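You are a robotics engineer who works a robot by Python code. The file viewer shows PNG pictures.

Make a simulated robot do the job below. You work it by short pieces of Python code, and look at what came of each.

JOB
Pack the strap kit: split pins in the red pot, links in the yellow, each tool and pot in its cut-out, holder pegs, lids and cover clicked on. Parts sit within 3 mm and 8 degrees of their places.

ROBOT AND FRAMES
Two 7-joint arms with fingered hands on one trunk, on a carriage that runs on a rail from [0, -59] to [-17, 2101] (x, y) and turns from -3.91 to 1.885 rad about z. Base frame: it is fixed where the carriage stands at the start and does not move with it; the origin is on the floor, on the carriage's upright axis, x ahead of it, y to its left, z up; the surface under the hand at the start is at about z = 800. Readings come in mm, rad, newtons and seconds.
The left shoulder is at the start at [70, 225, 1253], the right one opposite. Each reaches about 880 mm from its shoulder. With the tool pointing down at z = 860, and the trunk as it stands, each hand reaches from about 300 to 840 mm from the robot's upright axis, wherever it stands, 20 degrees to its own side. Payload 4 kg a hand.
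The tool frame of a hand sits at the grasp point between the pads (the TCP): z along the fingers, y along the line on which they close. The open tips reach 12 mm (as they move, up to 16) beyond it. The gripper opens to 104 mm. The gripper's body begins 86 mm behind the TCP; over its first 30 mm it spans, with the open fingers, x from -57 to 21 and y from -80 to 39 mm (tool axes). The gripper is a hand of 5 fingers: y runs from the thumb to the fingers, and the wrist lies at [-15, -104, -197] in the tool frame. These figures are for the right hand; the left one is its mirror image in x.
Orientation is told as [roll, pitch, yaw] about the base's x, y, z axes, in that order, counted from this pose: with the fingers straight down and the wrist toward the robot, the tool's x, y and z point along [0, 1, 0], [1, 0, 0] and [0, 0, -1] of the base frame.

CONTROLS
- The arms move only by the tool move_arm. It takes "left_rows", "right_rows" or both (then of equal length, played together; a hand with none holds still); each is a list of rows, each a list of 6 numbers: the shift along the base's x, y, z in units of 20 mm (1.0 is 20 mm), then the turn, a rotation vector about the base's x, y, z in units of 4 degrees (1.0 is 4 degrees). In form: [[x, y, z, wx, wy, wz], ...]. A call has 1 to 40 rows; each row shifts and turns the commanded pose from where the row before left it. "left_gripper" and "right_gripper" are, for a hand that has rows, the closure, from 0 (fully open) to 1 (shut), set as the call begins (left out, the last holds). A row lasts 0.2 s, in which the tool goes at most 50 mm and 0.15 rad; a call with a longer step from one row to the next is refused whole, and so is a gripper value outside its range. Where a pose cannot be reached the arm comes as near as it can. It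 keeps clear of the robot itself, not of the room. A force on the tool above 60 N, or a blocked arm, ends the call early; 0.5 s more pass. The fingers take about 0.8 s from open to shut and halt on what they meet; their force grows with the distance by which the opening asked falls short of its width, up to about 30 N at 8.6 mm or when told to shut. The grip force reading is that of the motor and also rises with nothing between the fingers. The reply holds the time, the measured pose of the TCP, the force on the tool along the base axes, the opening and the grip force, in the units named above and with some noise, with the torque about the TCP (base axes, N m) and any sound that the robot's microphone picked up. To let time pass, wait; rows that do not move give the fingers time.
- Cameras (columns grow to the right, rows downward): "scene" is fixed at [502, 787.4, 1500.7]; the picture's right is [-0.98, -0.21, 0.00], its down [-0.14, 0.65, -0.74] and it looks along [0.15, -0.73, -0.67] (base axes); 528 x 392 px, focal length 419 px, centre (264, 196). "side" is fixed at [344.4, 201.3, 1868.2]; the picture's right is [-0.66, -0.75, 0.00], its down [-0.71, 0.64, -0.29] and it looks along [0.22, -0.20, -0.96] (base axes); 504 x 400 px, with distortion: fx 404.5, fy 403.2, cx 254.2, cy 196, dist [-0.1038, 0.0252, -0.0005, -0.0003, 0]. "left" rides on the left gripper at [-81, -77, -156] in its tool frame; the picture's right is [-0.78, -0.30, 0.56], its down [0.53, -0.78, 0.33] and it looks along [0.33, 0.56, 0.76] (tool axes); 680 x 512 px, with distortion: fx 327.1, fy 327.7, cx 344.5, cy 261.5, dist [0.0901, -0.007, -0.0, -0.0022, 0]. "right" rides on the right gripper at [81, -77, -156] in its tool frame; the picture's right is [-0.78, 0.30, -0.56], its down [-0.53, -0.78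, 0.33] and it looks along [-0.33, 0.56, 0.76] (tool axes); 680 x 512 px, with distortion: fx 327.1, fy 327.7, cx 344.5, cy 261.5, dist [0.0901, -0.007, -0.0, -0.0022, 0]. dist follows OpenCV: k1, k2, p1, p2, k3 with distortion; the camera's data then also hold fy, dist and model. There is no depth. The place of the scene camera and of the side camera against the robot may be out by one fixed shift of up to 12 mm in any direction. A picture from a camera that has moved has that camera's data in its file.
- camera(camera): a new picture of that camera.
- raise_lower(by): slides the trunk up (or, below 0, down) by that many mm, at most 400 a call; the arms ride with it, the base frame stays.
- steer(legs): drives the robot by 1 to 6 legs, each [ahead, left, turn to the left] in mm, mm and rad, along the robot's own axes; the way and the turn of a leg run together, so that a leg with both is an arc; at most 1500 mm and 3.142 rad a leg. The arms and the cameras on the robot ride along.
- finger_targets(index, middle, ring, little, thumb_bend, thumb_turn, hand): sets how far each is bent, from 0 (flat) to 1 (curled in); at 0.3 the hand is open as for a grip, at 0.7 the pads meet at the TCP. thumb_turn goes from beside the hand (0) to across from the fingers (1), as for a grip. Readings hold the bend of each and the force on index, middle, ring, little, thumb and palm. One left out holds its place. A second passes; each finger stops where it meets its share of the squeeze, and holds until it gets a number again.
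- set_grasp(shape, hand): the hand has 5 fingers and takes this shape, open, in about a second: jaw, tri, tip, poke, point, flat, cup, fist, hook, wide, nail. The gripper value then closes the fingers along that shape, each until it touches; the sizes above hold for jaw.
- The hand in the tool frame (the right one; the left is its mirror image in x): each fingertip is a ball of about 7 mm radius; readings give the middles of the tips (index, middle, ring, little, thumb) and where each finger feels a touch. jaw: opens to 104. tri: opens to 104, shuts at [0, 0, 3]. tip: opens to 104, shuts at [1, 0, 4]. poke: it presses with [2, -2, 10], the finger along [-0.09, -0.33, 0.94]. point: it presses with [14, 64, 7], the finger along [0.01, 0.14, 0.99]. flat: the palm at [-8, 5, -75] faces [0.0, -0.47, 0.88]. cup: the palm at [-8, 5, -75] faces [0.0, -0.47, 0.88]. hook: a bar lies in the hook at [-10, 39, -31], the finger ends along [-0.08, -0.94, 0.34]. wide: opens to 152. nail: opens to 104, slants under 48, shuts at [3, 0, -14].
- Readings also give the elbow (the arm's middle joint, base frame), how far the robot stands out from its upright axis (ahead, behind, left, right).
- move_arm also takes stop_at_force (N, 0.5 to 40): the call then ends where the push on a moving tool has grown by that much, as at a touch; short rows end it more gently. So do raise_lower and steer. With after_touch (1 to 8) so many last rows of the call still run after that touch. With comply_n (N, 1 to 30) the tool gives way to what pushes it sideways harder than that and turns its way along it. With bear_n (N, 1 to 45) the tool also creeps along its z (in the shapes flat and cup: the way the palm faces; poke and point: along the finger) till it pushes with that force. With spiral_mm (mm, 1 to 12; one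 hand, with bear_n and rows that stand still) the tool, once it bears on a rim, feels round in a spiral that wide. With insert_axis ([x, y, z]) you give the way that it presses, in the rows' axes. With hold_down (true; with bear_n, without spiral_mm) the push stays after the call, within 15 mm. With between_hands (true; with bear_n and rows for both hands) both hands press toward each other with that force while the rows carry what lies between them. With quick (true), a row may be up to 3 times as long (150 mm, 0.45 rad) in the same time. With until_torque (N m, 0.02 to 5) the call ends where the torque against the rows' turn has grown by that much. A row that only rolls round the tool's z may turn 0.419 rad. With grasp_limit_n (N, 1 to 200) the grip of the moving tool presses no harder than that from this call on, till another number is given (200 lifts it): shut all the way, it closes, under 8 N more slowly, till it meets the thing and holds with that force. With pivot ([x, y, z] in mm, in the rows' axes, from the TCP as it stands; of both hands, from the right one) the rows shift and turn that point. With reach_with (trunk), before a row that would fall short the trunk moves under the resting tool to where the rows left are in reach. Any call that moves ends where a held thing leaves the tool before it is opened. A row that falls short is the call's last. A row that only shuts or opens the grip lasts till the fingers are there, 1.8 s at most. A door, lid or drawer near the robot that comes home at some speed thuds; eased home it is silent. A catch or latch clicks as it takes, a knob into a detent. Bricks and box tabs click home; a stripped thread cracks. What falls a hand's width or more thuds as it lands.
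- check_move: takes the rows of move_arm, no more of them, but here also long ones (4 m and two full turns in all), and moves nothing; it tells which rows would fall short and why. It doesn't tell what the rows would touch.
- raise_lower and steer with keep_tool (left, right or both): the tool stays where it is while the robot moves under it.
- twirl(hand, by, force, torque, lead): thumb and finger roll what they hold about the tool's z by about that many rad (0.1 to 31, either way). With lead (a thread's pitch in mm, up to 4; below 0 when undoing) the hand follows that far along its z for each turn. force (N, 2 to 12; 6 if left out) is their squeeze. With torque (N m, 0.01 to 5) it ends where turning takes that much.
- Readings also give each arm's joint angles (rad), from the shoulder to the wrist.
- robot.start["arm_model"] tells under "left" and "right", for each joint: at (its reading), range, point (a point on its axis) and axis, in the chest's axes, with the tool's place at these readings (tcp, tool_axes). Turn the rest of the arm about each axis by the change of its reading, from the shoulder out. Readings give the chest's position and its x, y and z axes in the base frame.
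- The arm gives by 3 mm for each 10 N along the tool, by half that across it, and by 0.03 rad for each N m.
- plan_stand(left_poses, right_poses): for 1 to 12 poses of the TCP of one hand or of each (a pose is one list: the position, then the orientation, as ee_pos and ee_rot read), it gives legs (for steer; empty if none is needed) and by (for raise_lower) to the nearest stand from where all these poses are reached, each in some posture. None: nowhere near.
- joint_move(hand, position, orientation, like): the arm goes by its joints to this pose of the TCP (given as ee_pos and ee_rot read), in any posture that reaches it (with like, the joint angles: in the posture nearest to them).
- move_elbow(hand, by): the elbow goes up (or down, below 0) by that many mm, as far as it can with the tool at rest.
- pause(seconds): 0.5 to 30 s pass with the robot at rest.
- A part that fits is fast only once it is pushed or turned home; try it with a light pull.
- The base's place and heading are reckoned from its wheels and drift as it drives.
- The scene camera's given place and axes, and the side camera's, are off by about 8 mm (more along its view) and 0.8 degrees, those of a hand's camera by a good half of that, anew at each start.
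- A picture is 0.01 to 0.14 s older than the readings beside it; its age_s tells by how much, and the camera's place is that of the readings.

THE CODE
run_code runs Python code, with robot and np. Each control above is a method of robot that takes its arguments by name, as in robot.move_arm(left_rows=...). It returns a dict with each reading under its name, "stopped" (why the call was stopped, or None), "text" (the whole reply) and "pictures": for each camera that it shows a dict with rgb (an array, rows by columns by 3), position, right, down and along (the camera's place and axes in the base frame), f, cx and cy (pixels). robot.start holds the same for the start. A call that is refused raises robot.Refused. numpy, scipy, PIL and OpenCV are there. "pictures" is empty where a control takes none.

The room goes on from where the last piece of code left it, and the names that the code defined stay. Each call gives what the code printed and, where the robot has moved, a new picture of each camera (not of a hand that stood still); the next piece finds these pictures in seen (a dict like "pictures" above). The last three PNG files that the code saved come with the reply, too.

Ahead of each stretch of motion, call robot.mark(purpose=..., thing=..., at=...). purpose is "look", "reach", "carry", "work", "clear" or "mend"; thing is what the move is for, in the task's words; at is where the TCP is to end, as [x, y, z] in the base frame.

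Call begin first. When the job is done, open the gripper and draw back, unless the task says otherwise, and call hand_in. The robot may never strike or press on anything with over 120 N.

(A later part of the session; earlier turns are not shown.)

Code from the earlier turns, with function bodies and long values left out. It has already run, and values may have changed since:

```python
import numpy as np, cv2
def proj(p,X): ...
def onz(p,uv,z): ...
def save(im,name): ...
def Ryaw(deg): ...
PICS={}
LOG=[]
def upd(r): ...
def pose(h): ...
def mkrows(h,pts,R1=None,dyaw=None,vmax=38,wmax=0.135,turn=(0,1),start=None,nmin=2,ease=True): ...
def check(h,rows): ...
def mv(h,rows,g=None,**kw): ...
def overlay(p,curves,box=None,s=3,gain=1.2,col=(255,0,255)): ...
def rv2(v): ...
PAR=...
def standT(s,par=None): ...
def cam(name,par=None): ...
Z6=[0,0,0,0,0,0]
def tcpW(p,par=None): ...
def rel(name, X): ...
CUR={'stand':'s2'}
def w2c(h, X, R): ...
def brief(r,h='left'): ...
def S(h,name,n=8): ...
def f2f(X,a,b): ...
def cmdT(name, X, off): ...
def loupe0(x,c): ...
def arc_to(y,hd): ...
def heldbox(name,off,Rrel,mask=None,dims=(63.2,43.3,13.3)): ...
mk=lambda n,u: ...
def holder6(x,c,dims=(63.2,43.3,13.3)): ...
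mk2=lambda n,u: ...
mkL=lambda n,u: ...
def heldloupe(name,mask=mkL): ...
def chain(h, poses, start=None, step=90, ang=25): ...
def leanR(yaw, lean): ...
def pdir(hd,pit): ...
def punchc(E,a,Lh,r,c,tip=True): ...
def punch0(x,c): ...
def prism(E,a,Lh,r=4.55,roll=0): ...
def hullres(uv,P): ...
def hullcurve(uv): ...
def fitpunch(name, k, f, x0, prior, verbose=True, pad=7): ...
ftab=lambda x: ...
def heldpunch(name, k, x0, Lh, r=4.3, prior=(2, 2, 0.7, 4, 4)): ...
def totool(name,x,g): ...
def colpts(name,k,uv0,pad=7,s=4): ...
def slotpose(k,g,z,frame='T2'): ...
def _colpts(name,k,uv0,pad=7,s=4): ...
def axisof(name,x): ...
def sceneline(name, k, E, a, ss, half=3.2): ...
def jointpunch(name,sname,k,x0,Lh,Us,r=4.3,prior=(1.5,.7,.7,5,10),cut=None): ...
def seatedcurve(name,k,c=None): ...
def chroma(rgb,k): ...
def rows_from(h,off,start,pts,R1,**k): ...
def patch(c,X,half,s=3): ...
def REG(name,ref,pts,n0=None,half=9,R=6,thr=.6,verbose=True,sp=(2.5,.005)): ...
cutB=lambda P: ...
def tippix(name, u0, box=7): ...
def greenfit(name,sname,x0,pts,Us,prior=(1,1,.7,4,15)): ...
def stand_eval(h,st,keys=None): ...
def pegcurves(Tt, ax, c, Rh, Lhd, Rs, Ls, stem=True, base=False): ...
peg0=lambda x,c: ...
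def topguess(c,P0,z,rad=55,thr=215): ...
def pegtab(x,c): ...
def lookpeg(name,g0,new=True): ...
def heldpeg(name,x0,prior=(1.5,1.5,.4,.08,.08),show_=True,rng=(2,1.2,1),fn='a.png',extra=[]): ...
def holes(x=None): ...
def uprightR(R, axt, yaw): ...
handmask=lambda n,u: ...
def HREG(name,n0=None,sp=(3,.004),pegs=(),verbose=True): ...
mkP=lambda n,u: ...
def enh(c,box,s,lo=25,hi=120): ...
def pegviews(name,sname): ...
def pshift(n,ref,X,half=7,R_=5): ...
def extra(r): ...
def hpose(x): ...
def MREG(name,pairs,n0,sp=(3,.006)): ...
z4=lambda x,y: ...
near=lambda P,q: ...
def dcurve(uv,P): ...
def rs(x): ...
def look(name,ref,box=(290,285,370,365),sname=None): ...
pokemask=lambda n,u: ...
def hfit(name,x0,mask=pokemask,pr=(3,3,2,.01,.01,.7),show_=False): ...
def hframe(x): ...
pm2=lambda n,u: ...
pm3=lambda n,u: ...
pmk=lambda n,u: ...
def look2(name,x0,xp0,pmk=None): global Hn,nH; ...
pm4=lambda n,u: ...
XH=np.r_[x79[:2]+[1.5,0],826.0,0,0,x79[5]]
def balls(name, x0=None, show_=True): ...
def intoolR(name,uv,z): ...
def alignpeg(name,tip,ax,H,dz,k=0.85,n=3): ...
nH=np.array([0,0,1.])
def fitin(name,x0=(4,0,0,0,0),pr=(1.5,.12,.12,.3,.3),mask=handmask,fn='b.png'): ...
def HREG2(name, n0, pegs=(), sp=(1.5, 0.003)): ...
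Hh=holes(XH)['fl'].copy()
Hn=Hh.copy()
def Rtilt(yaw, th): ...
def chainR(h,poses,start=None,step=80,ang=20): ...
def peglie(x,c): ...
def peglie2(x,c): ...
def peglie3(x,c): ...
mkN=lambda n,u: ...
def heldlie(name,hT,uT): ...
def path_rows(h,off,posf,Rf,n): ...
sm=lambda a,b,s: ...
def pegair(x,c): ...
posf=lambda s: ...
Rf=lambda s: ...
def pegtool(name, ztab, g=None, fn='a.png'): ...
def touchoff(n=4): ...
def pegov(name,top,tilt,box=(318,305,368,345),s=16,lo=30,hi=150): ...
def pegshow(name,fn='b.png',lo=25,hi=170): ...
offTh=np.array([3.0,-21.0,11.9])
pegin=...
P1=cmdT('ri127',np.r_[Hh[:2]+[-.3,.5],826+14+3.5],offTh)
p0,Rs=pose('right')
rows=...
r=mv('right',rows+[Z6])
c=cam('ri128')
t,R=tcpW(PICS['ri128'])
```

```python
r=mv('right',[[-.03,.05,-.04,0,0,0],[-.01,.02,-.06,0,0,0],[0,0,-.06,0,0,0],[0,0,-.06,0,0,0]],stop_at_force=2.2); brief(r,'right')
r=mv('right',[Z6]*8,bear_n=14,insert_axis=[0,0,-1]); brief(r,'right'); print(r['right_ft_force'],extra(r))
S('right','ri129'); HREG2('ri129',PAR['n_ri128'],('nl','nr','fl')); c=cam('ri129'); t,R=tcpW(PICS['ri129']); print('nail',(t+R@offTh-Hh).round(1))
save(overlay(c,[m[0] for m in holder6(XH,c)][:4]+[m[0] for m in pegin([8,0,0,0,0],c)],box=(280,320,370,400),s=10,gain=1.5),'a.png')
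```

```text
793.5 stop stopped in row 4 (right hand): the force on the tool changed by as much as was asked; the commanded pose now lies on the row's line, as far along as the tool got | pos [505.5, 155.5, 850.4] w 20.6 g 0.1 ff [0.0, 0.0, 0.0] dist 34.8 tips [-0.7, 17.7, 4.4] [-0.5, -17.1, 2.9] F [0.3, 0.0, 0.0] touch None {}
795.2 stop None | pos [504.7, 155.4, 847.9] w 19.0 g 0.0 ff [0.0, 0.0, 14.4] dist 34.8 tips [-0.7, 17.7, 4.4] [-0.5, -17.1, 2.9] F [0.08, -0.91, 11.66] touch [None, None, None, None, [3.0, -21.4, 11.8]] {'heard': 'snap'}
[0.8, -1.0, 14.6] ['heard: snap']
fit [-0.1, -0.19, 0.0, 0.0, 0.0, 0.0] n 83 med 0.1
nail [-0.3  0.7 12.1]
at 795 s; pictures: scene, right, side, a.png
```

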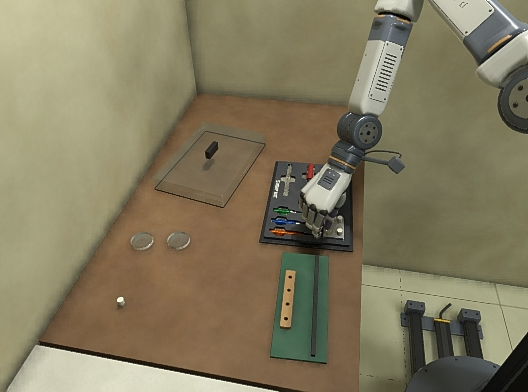

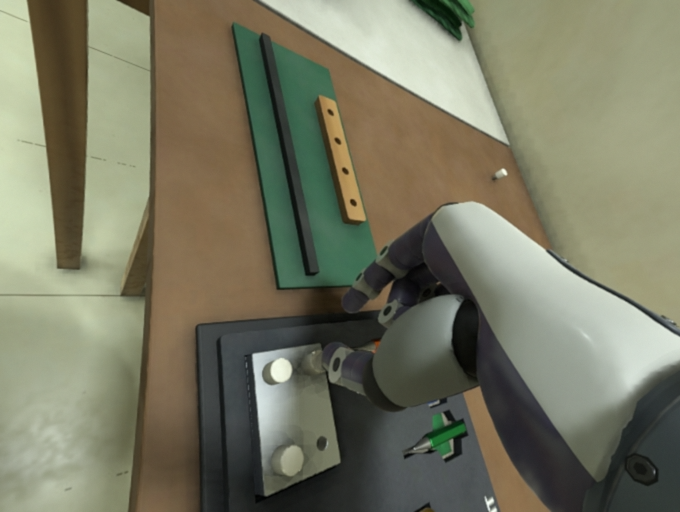

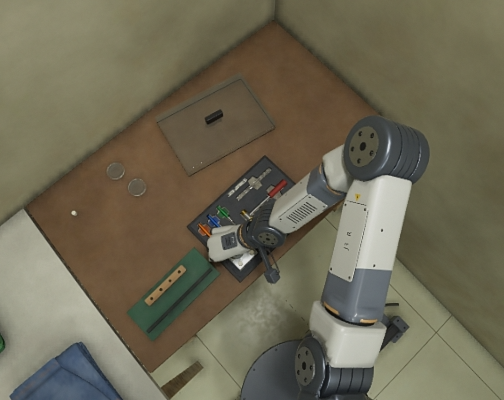

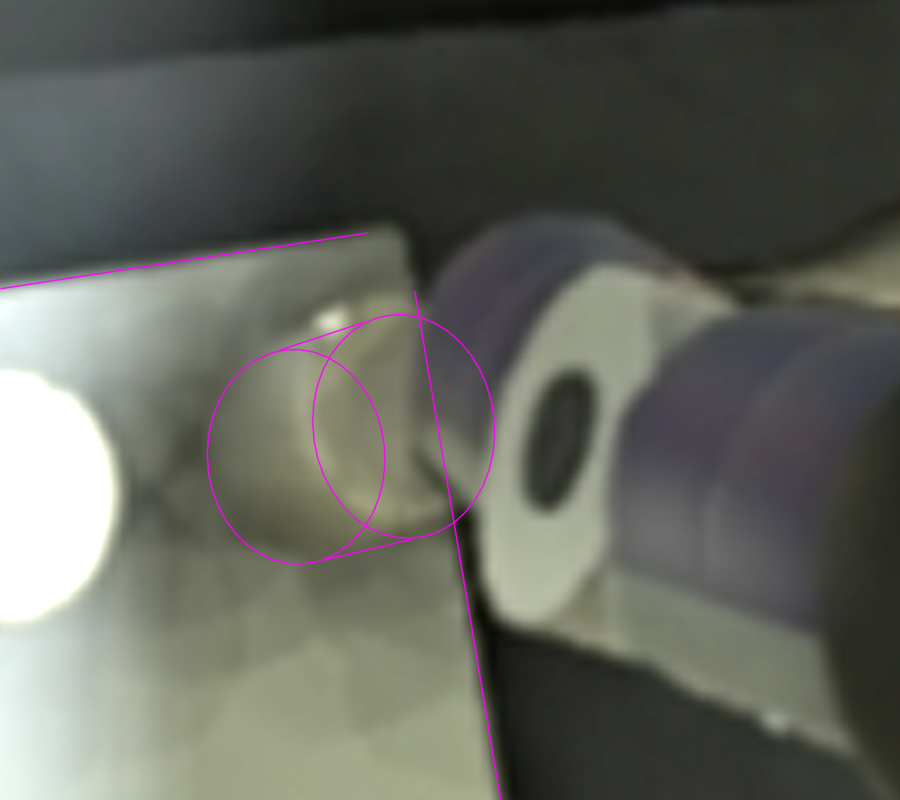

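```python
CUR['stand']='s2'
c=cam('ri99'); g4=onz(c,np.array([329.5,187.5]),825.5); print('p4 from ri99',g4.round(1), 'ri98',onz(cam('ri98'),np.array([320.5,196.5]),825.5).round(1))
save(np.hstack([overlay(cam(n),[np.array([uv])],box=(300,170,350,220),s=10,gain=1.0) for n,uv in (('ri99',(329.5,187.5)),('ri98',(320.5,196.5)))]),'b.png')
g4=np.array([873.,390.])
P,Rc_=w2c('right',np.r_[g4,822.5+22],Ryaw(40)); P=P-Rc_@np.array([1.0,-.3,0]); print(P)
p,R=pose('right')
rows=[[0,0,.22,0,0,0]]+mkrows('right',[p+[0,0,65],P+[-40,-20,55],P+[0,0,30],P],Rc_,turn=(.15,.85),vmax=38)
Pf,_=w2c('right',f2f(holes(XH)['fr'],'T2','s2')+[0,0,25],Ryaw(50))
r2,_=chainR('right',[(P-[0,0,20],Rc_),(P+[0,0,40],Rc_),(Pf+[0,0,30],Ryaw(50)),(Pf-[0,0,14],Ryaw(50))],start=(P,Rc_))
ck=check('right',rows+r2).split('\n')[0]; print(len(rows),ck)
if ck.startswith('every'):
    robot.mark(purpose='reach',thing='holder peg',at=[float(v) for v in P-[0,0,20]])
    r=mv('right',rows,g=0.76); brief(r,'right')
    S('right','ri130',10); q=pegtool('ri130',801.7)
```

```text
p4 from ri99 [866.4 389.7 825.5] ri98 [867.8 391.  825.5]
[873.16221708 387.67726769 841.50520049]
16 right hand would fall short: row 14, 15, 16, 17, 18, 19 (row 14: joint 1, 5 at its end (1 is at the shoulder); short by 31.0 mm and 0.0 rad; another posture of the arm reaches the last pose; with reach_with the robot looks for a place from which the rows are in reach)
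at 795 s; pictures: scene, side, b.png
```

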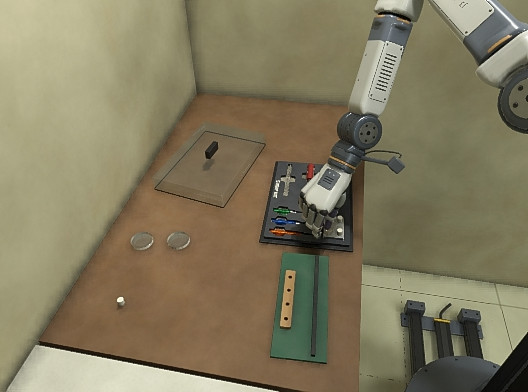

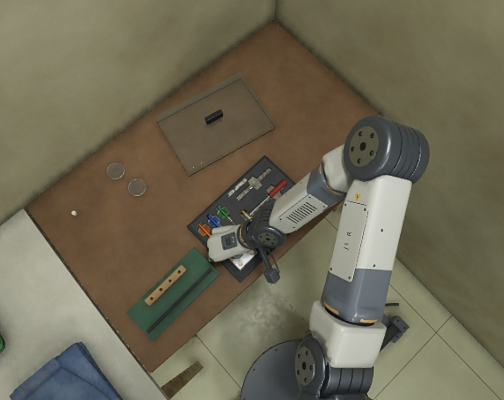

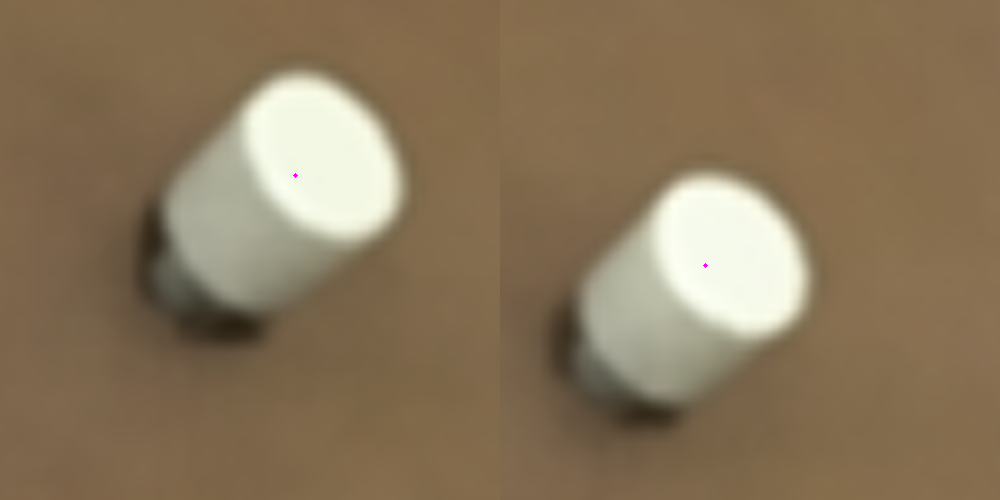

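```python
def blob(name,uv,w=6):
    G=PICS[name]['rgb'].astype(np.float32).mean(2); u0,v0=int(round(uv[0])),int(round(uv[1])); W=G[v0-w:v0+w+1,u0-w:u0+w+1]; W=np.clip(W-(W.max()*.8+np.median(W)*.2),0,None); vv,uu=np.mgrid[v0-w:v0+w+1,u0-w:u0+w+1]; return np.array([(W*uu).sum(),(W*vv).sum()])/W.sum()
for n,a,b in (('si22',(106.4,202.5),(73.5,212.7)),('sc37',(155.3,267.5),(120.3,299.5))):
    A_,B_=onz(cam(n),blob(n,a),822.5),onz(cam(n),blob(n,b),822.5); print(n,A_.round(1),B_.round(1),np.linalg.norm(A_-B_).round(1))
c=cam('ri99'); t,R=tcpW(PICS['ri99']); u3=proj(c,np.r_[836.33,306.63,821.3]).ravel()
for z in (820,822.5,825,827.5): A_,B_=onz(c,u3+[.3,-.1],z),onz(c,np.array([332.3,185.6]),z); print(z,'reading',round(z-t[2]+819.1,1),A_.round(1),B_.round(1),np.linalg.norm(A_-B_).round(1))
for Y in (0,10,20,30):
    P,Rc_=w2c('right',np.r_[g4,822.5+22],Ryaw(Y)); P=P-Rc_@np.array([1.0,-.3,0])
    rows=[[0,0,.22,0,0,0]]+mkrows('right',[p+[0,0,65],P+[-40,-20,55],P+[0,0,30],P],Rc_,turn=(.15,.85),vmax=38)
    r2,_=chainR('right',[(P-[0,0,20],Rc_),(P+[0,0,40],Rc_),(Pf+[0,0,30],Ryaw(50)),(Pf-[0,0,14],Ryaw(50))],start=(P,Rc_))
    print(Y,check('right',rows+r2).split('\n')[0][:200])
```

```text
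si22 [838.1 304.1 822.5] [875.1 390.3 822.5] 93.8
sc37 [837.  303.6 822.5] [873.8 389.  822.5] 93.0
820 reading 816.4 [837.5 306.5 820. ] [874.6 393.3 820. ] 94.4
822.5 reading 818.9 [835.7 306.7 822.5] [872.2 392.2 822.5] 92.9
825 reading 821.4 [833.9 306.9 825. ] [869.8 391.  825. ] 91.4
827.5 reading 823.9 [832.1 307.1 827.5] [867.5 389.8 827.5] 89.9
0 right hand would fall short: row 10, 11, 12, 13, 14, 15, 16, 17, 18, 19, 20 (row 10: joint 2, 5 at its end (1 is at the shoulder); short by 25.0 mm and 0.07 rad; another posture of the arm reaches the
10 right hand would fall short: row 11, 12, 13, 14, 15, 16, 17, 18 (row 11: joint 2, 5 at its end (1 is at the shoulder); short by 19.0 mm and 0.052 rad; another posture of the arm reaches the last pose;
20 right hand would fall short: row 14, 15, 16, 17, 18 (row 14: joint 1, 2 at its end (1 is at the shoulder); short by 19.0 mm and 0.0 rad; another posture of the arm reaches the last pose; with reach_wi
30 right hand would fall short: row 14, 15, 16, 17, 18 (row 14: joint 1, 5 at its end (1 is at the shoulder); short by 22.0 mm and 0.0 rad; another posture of the arm reaches the last pose; with reach_wi
at 795 s; pictures: scene, side
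```

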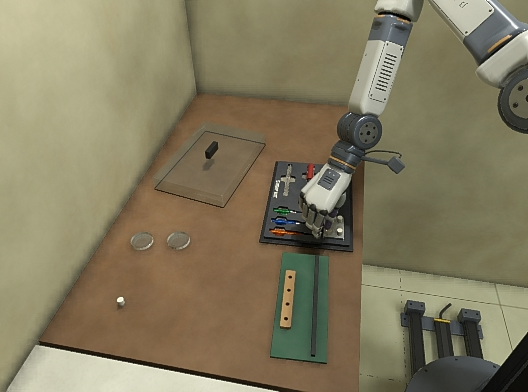

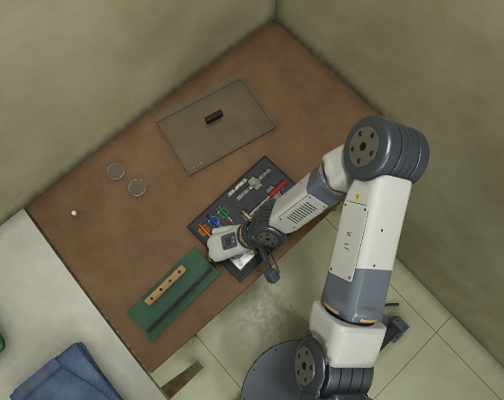

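```python
print(r['right_joint angles'],r['right_elbow'],r['chest position']); print([l['right_joint angles'] for l in LOG if l['t'] in (737.2,739.9,743.8)])
for Y in (40,50,60,70):
  for hz in (55,30):
    P,Rc_=w2c('right',np.r_[g4,822.5+22],Ryaw(Y)); P=P-Rc_@np.array([1.0,-.3,0])
    rows=[[0,0,.22,0,0,0]]+mkrows('right',[p+[0,0,hz],P+[-40,-20,hz-10],P+[0,0,hz/2],P],Rc_,turn=(.15,.85),vmax=38)
    r2,_=chainR('right',[(P-[0,0,20],Rc_),(P+[0,0,30],Rc_),(Pf+[0,0,30],Ryaw(50)),(Pf-[0,0,14],Ryaw(50))],start=(P,Rc_))
    print(Y,hz,len(rows),check('right',rows+r2).split('\n')[0][:150])
```

```text
[0.398, 2.032, -1.438, 2.269, 2.007, 0.197, -0.623] [393.9, -98.8, 1310.7] [-4.1, 270.9, 1189.3]
[[0.627, 0.946, -0.387, 1.079, 1.059, -0.967, -0.131], [0.611, 0.937, -0.387, 1.066, 1.059, -0.942, -0.14], [0.318, 2.105, -1.4, 2.293, 1.82, 0.18, -0.408]]
40 55 16 right hand would fall short: row 14, 15, 16, 17, 18, 19 (row 14: joint 1, 5 at its end (1 is at the shoulder); short by 34.0 mm and 0.0 rad; another p
40 30 15 right hand would fall short: row 13, 14, 15, 16, 17, 18 (row 13: joint 1, 5 at its end (1 is at the shoulder); short by 37.0 mm and 0.017 rad; another
50 55 16 right hand would fall short: row 13, 14, 15, 16, 17, 18, 19 (row 13: joint 1, 5 at its end (1 is at the shoulder); short by 10.0 mm and 0.0 rad; anoth
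50 30 15 right hand would fall short: row 12, 13, 14, 15, 16, 17, 18 (row 12: joint 1, 5 at its end (1 is at the shoulder); short by 18.0 mm and 0.017 rad; ano
60 55 16 right hand would fall short: row 17 (row 17: the arm is stretched; short by 14.0 mm and 0.0 rad; another posture of the arm reaches the last pose; wit
60 30 15 right hand would fall short: row 16 (row 16: the arm is stretched; short by 17.0 mm and 0.0 rad; another posture of the arm reaches the last pose; wit
70 55 16 right hand would fall short: row 15, 16, 17, 18 (row 15: the arm is stretched; short by 18.0 mm and 0.0 rad; another posture of the arm reaches the la
70 30 15 right hand would fall short: row 14, 15, 16, 17 (row 14: the arm is stretched; short by 12.0 mm and 0.0 rad; another posture of the arm reaches the la
at 795 s; pictures: scene, side
```

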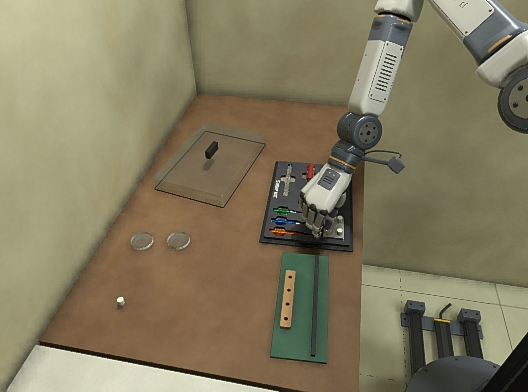

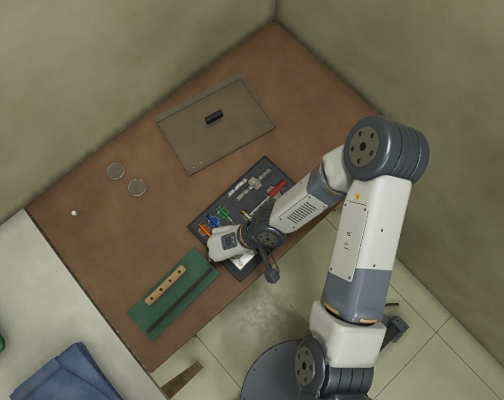

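```python
OK=[]
for Y in (25,35,45):
  for nm,mid,tn in (('late',[0,0],(.5,.95)),('out',[120,-40],(.15,.85)),('outlate',[120,-40],(.45,.95))):
    P,Rc_=w2c('right',np.r_[g4,822.5+22],Ryaw(Y)); P=P-Rc_@np.array([1.0,-.3,0])
    rows=[[0,0,.22,0,0,0]]+mkrows('right',[p+[0,0,55]]+([p+[mid[0],mid[1],50]] if mid[0] else [])+[P+[-40,-20,50],P+[0,0,28],P],Rc_,turn=tn,vmax=38)
    r2,_=chainR('right',[(P-[0,0,20],Rc_),(P+[0,0,30],Rc_),(Pf+[0,0,30],Ryaw(50)),(Pf-[0,0,14],Ryaw(50))],start=(P,Rc_))
    ck=check('right',rows+r2).split('\n')[0]; print(Y,nm,len(rows),ck[:150])
    if ck.startswith('every'): OK.append((Y,nm,rows,P))
```

```text
25 late 16 every row is in reach
25 out 17 every row is in reach
25 outlate 17 every row is in reach
35 late 16 every row is in reach
35 out 17 every row is in reach
35 outlate 17 every row is in reach
45 late 16 every row is in reach
45 out 17 every row is in reach
45 outlate 17 every row is in reach
at 795 s; pictures: scene, side
```

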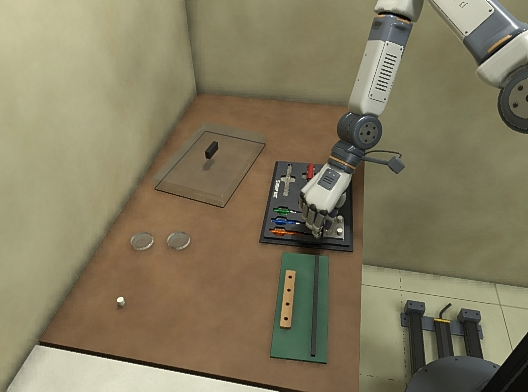

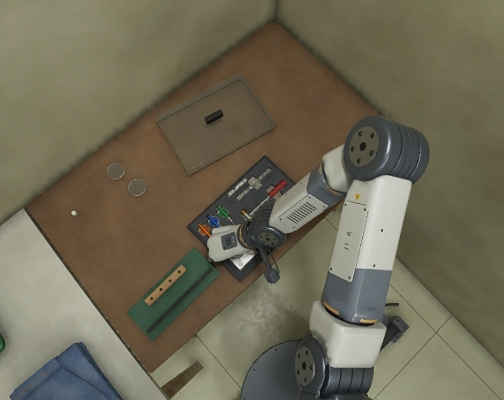

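```python
Y,nm,rows,P=[o for o in OK if o[0]==35 and o[1]=='outlate'][0]
robot.mark(purpose='reach',thing='holder peg',at=[float(v) for v in P-[0,0,20]])
r=mv('right',rows,g=0.76); brief(r,'right'); print(extra(r),r['right_joint angles'])
S('right','ri130',10); q=pegtool('ri130',800.7)
```

```text
799.3 stop None | pos [874.3, 387.2, 840.7] w 23.7 g 0.0 ff [0.1, 0.0, 0.0] dist 38.3 tips [0.7, 18.7, 4.6] [0.0, -19.6, 3.1] F [0.6, 0.3, 0.6] touch None {}
[] [1.159, 0.841, -1.225, 0.726, 1.349, -0.745, 0.035]
fit [871.72, 393.77, 5.78] n 56 med 0.07
top in tool [ 3.4 -2.  20. ]
at 799 s; pictures: scene, right, side, a.png
```

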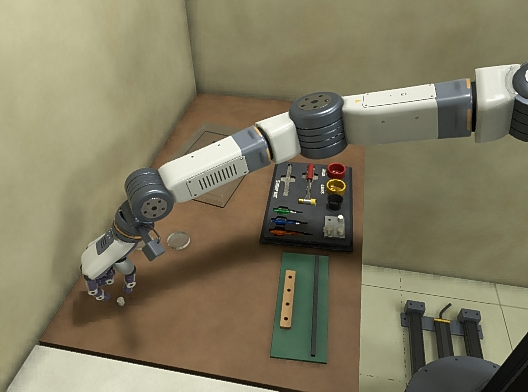

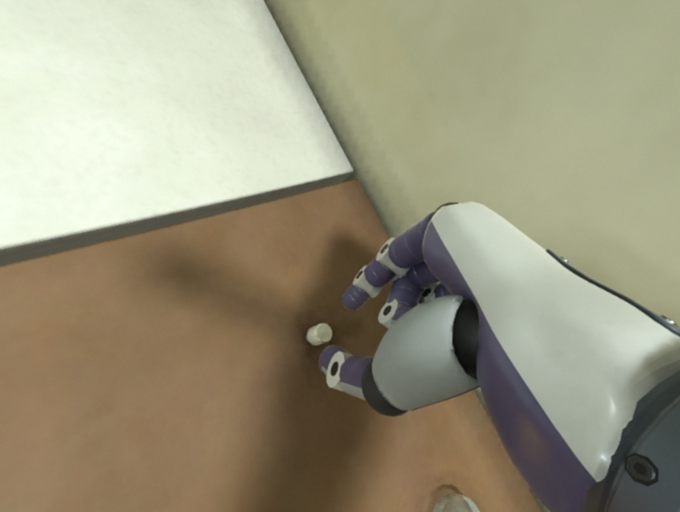

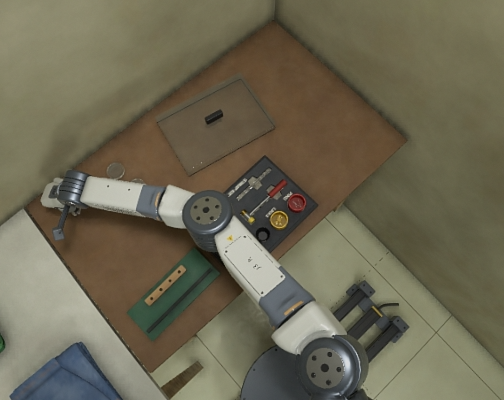

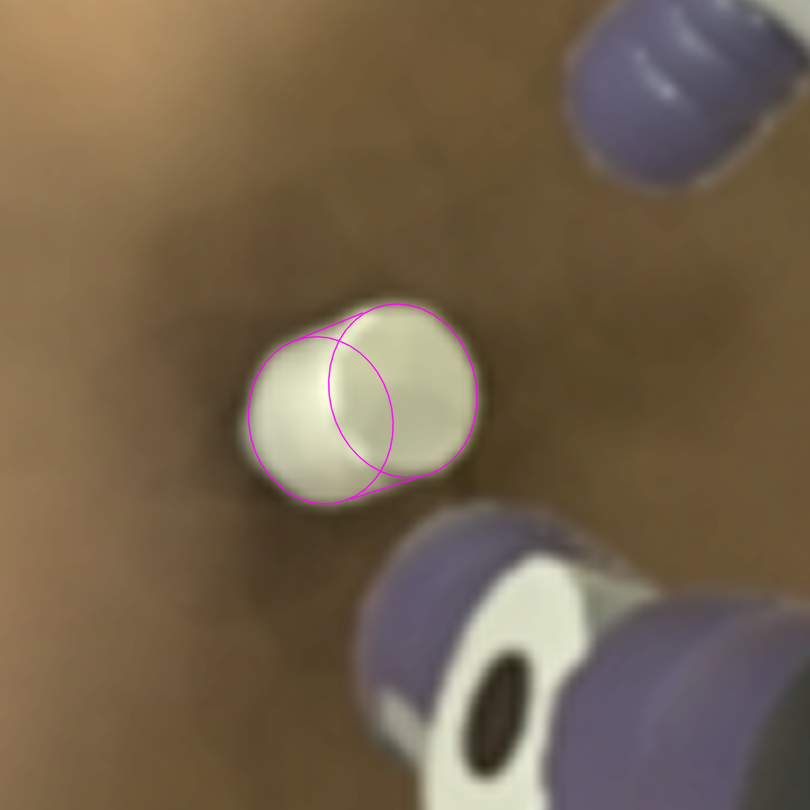

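```python
p,R=pose('right'); d=R@np.array([q[0]-.7,q[1]+.9,0])
r=mv('right',[[d[0]/30,d[1]/30,-.3,0,0,0],[d[0]/60,d[1]/60,-.45,0,0,0],[0,0,-.23,0,0,0]]); brief(r,'right')
S('right','ri131',10); q=pegtool('ri131',800.7)
```

```text
800.4 stop None | pos [871.5, 389.1, 822.0] w 23.7 g 0.0 ff [0.0, 0.0, 0.1] dist 38.3 tips [0.7, 18.7, 4.6] [0.0, -19.6, 3.1] F [0.2, 0.8, 0.3] touch None {}
fit [872.48, 393.76, 5.84] n 55 med 0.1
top in tool [-0.4  0.1  1.3]
at 800 s; pictures: scene, right, side, a.png
```

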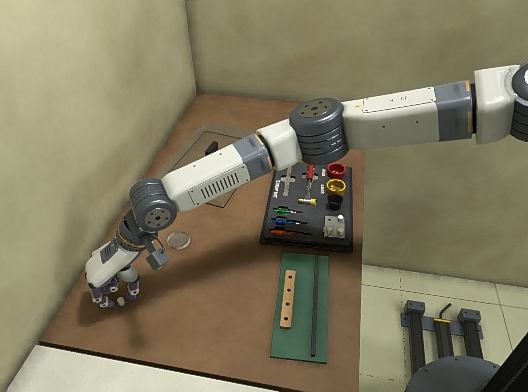

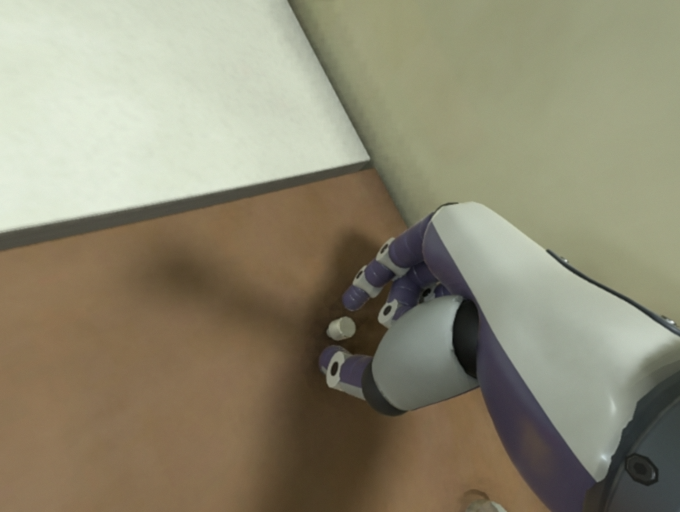

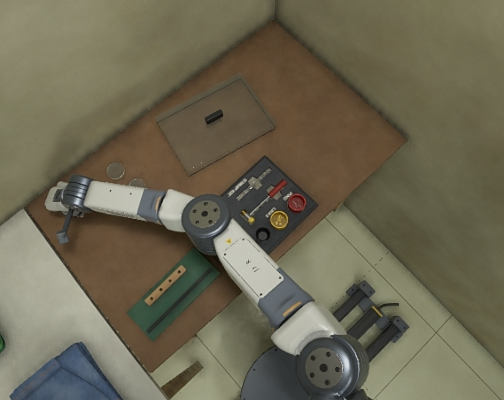

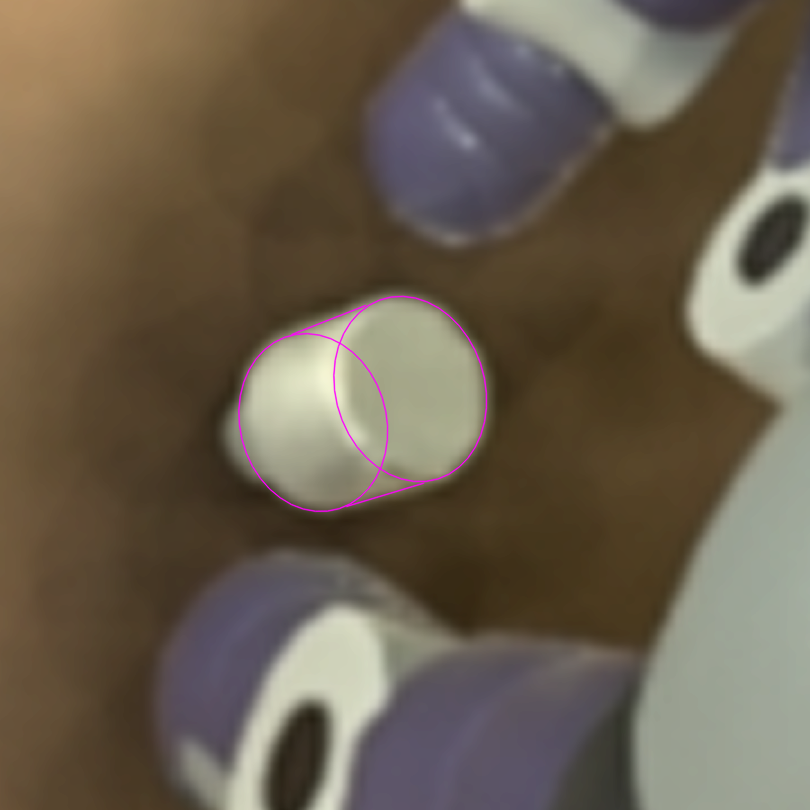

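```python
p,R=pose('right'); d=R@np.array([-.8,.2,1.3])
r=mv('right',[[d[0]/20,d[1]/20,d[2]/20,0,0,0],Z6]); brief(r,'right')
S('right','ri132',10); q=pegtool('ri132',800.7)
if -.3<q[0]<1.7 and abs(q[1]+.4)<1.3 and -2<q[2]<1:
    r=mv('right',[Z6]*4,g=1.0,grasp_limit_n=6); brief(r,'right'); print(touchoff(0))
    S('right','ri133',12); i1,i0,_,_=pegov('ri133',q,(0,0),lo=20,hi=220); j1,j0,_,_=pegov('ri132',q,(0,0),lo=20,hi=220); save(np.hstack([j1,i1]),'a.png')
```

```text
801.0 stop None | pos [871.9, 389.0, 818.8] w 23.7 g 0.0 ff [0.0, 0.0, 0.1] dist 38.3 tips [0.7, 18.7, 4.6] [0.0, -19.6, 3.1] F [0.8, -0.3, 0.7] touch None {}
fit [871.75, 393.73, 5.81] n 55 med 0.1
top in tool [ 0.3 -1.  -1.9]
802.9 stop None | pos [872.0, 387.7, 819.5] w 7.3 g 5.4 ff [5.8, 0.0, 5.8] dist 22.0 tips [1.4, 7.8, 5.1] [0.0, -14.1, 3.3] F [0.0, -0.08, -0.01] touch [[0.4, 3.6, 3.6], None, None, None, [-0.9, -7.7, 2.5]] {}
(array([-1. , -4.2, -1.5]), array([-0.9,  6.4, -0.8]))
at 803 s; pictures: scene, right, side, a.png
```

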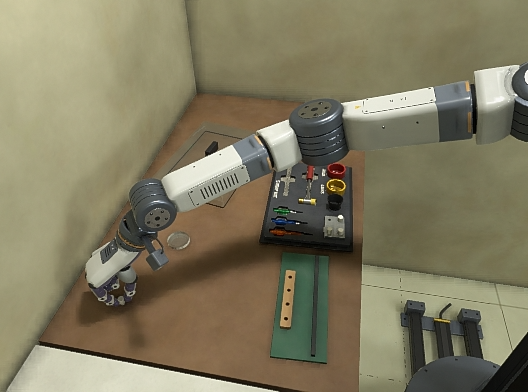

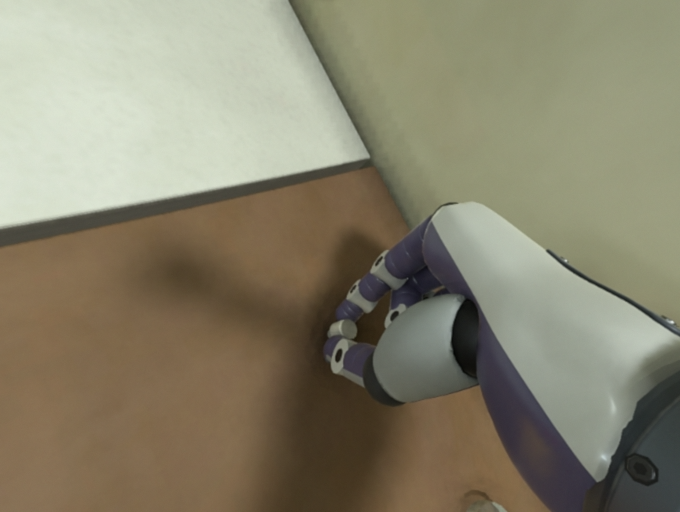

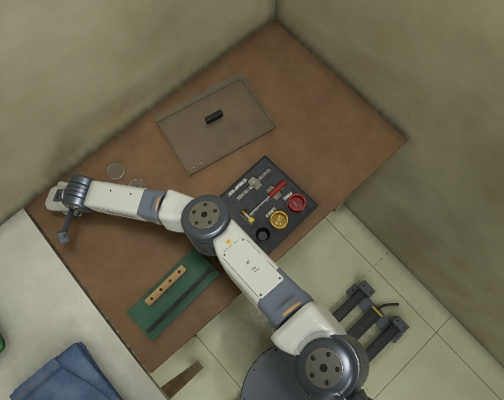

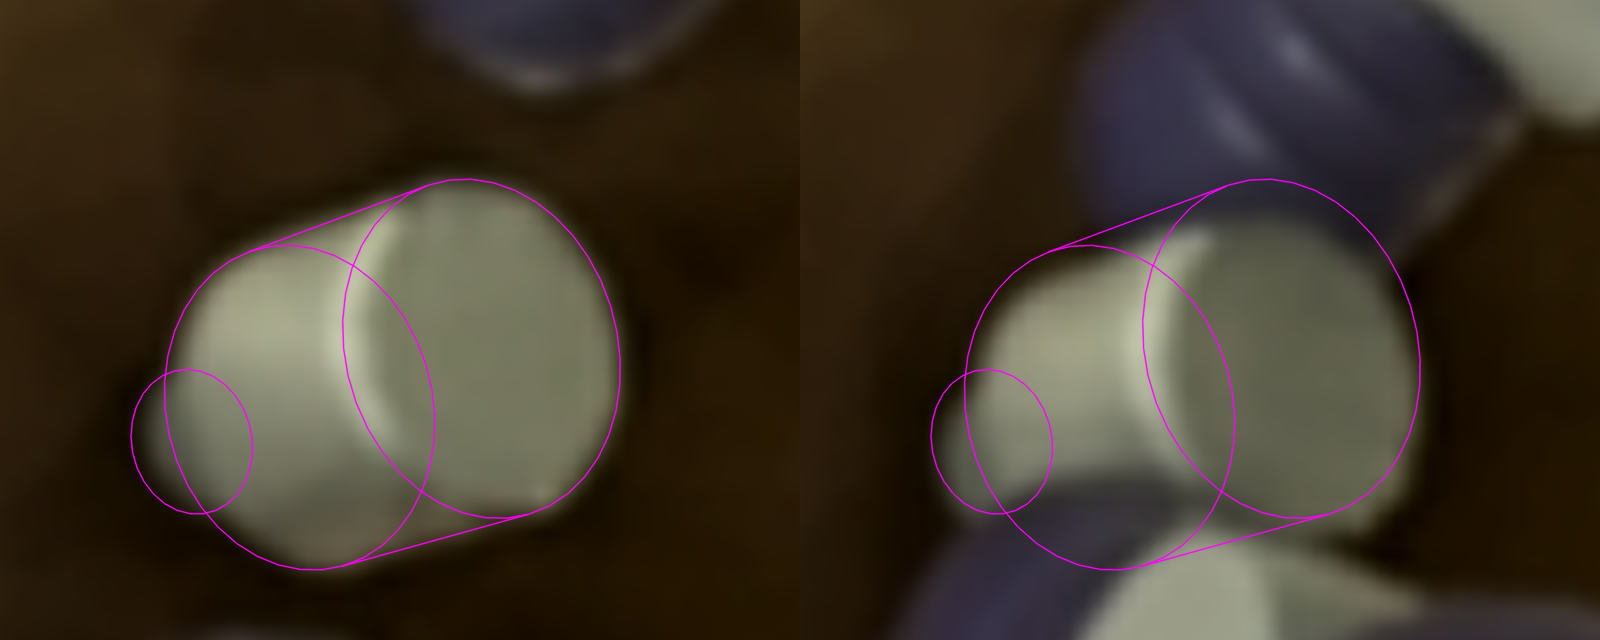

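```python
def avgtouch(n=4):
    o=[]
    for i in range(n):
        r_=upd(robot.pause(seconds=.5)); f=np.array(r_['right_fingertips']); T=r_['right_touch']; o.append(np.r_[np.array(T[0])-f[0],np.array(T[4])-f[4]])
    o=np.array(o); print(o.mean(0).round(2),o.std(0).round(2),f[0],f[4],r_['right_finger forces']); return r_
r=avgtouch(3)
for l in LOG:
    if l.get('right_touch') and l['right_touch'][0] and l['right_touch'][4] and l['right_shape']=='tip' and l['t']>670:
        f=np.array(l['right_fingertips']); T=l['right_touch']; print(l['t'],round((T[0][0]-f[0][0]+T[4][0]-f[4][0])/2,2),round((f[0][0]+f[4][0])/2,2),l['right_finger forces'][0],end=' | ')
```

```text
[-0.53 -3.83 -1.23  0.    6.13 -0.53] [0.33 0.38 0.37 0.22 0.17 0.33] [1.4 7.8 5.1] [  0.  -14.1   3.3] [5.9, 0.1, 0.0, 0.0, 5.9, 0.0]
674.1 0.75 -0.25 5.3 | 677.5 -0.15 1.85 10.5 | 678.6 0.1 1.85 10.0 | 680.5 0.2 1.85 10.3 | 682.2 -0.05 2.15 11.4 | 682.8 -0.25 2.15 11.2 | 739.9 2.0 0.15 4.8 | 743.8 1.4 0.25 5.6 | 744.7 1.85 0.25 5.6 | 778.9 0.75 0.2 5.3 | 781.4 -0.6 1.9 11.1 | 782.4 -0.2 1.9 11.0 | 783.2 -0.25 1.9 11.0 | 783.7 0.25 1.9 10.9 | 785.6 -0.3 1.9 11.2 | 787.3 -1.2 2.4 11.6 | 788.7 -0.15 2.4 11.5 | 789.2 -0.95 2.4 10.4 | 802.9 -0.95 0.7 5.8 | 803.4 -0.4 0.7 5.9 | 803.9 -0.2 0.7 5.9 | 804.4 -0.2 0.7 5.9 |
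at 804 s; pictures: scene, side
```

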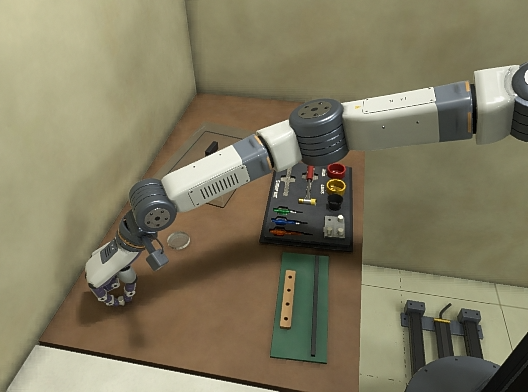

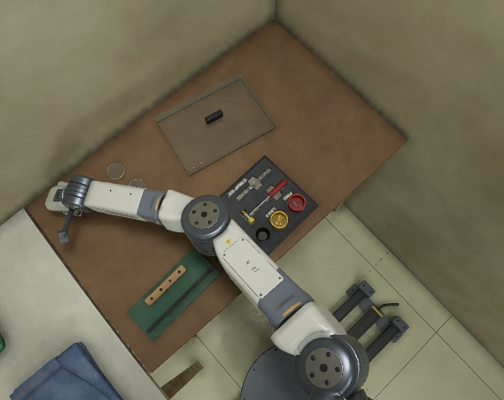

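```python
Hh=holes(XH)['fr'].copy(); Hn=Hh.copy()
t,R=tcpW(PICS['ri119']); Rz,_=standT('T2'); Rc_=Ryaw(50)
P=rel('ri119',Hh+[0,0,9]-Rz@Rc_@np.array([0.6,-2,19.]))
p,R=pose('right')
rows=mkrows('right',[p+[0,0,70],P+[60,40,50],P+[0,0,30],P],Rc_,turn=(.15,.85),vmax=36)
ck=check('right',rows+[[0,0,-.8,0,0,0]]).split('\n')[0]; print(P,len(rows),ck)
if ck.startswith('every'):
    robot.mark(purpose='carry',thing='holder peg',at=[float(v) for v in P-[0,0,9]])
    r=mv('right',[Z6]+rows,g=1.0,grasp_limit_n=8); brief(r,'right'); print(touchoff(0))
    CUR['stand']='T2'; S('right','ri134',20); HREG2('ri134',PAR['n_ri119'],('nl','nr','fl'),sp=(3,.004)); c=cam('ri134'); t,R=tcpW(PICS['ri134']); print('tcp',t.round(1))
    save(overlay(c,[m[0] for m in holder6(XH,c)],box=(250,230,380,370),s=6,gain=1.3),'b.png')
    i1,i0,_,_=pegov('ri134',[.7,-2,-1],(0,0),lo=25,hi=170); j1,j0,_,_=pegov('ri133',[.7,-2,-1],(0,0),lo=20,hi=220); save(np.vstack([np.hstack([i0,i1]),np.hstack([j0,j1])]),'a.png')
```

```text
[498.14384379 100.71996196 850.24136538] 17 every row is in reach
808.4 stop None | pos [498.7, 101.2, 848.9] w 6.3 g 8.2 ff [7.7, 0.0, 7.7] dist 22.7 tips [1.0, 9.0, 3.3] [0.6, -13.7, 3.0] F [-0.5, 0.3, 0.7] touch [[0.2, 4.0, 3.7], None, None, None, [-0.2, -8.2, 3.8]] {}
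(array([-0.8, -5. ,  0.4]), array([-0.8,  5.5,  0.8]))
fit [0.88, -1.5, -0.51, 0.0, 0.0, 0.0] n 45 med 0.12
tcp [503.4  99.5 854.1]
at 808 s; pictures: scene, right, side, b.png, a.png
```

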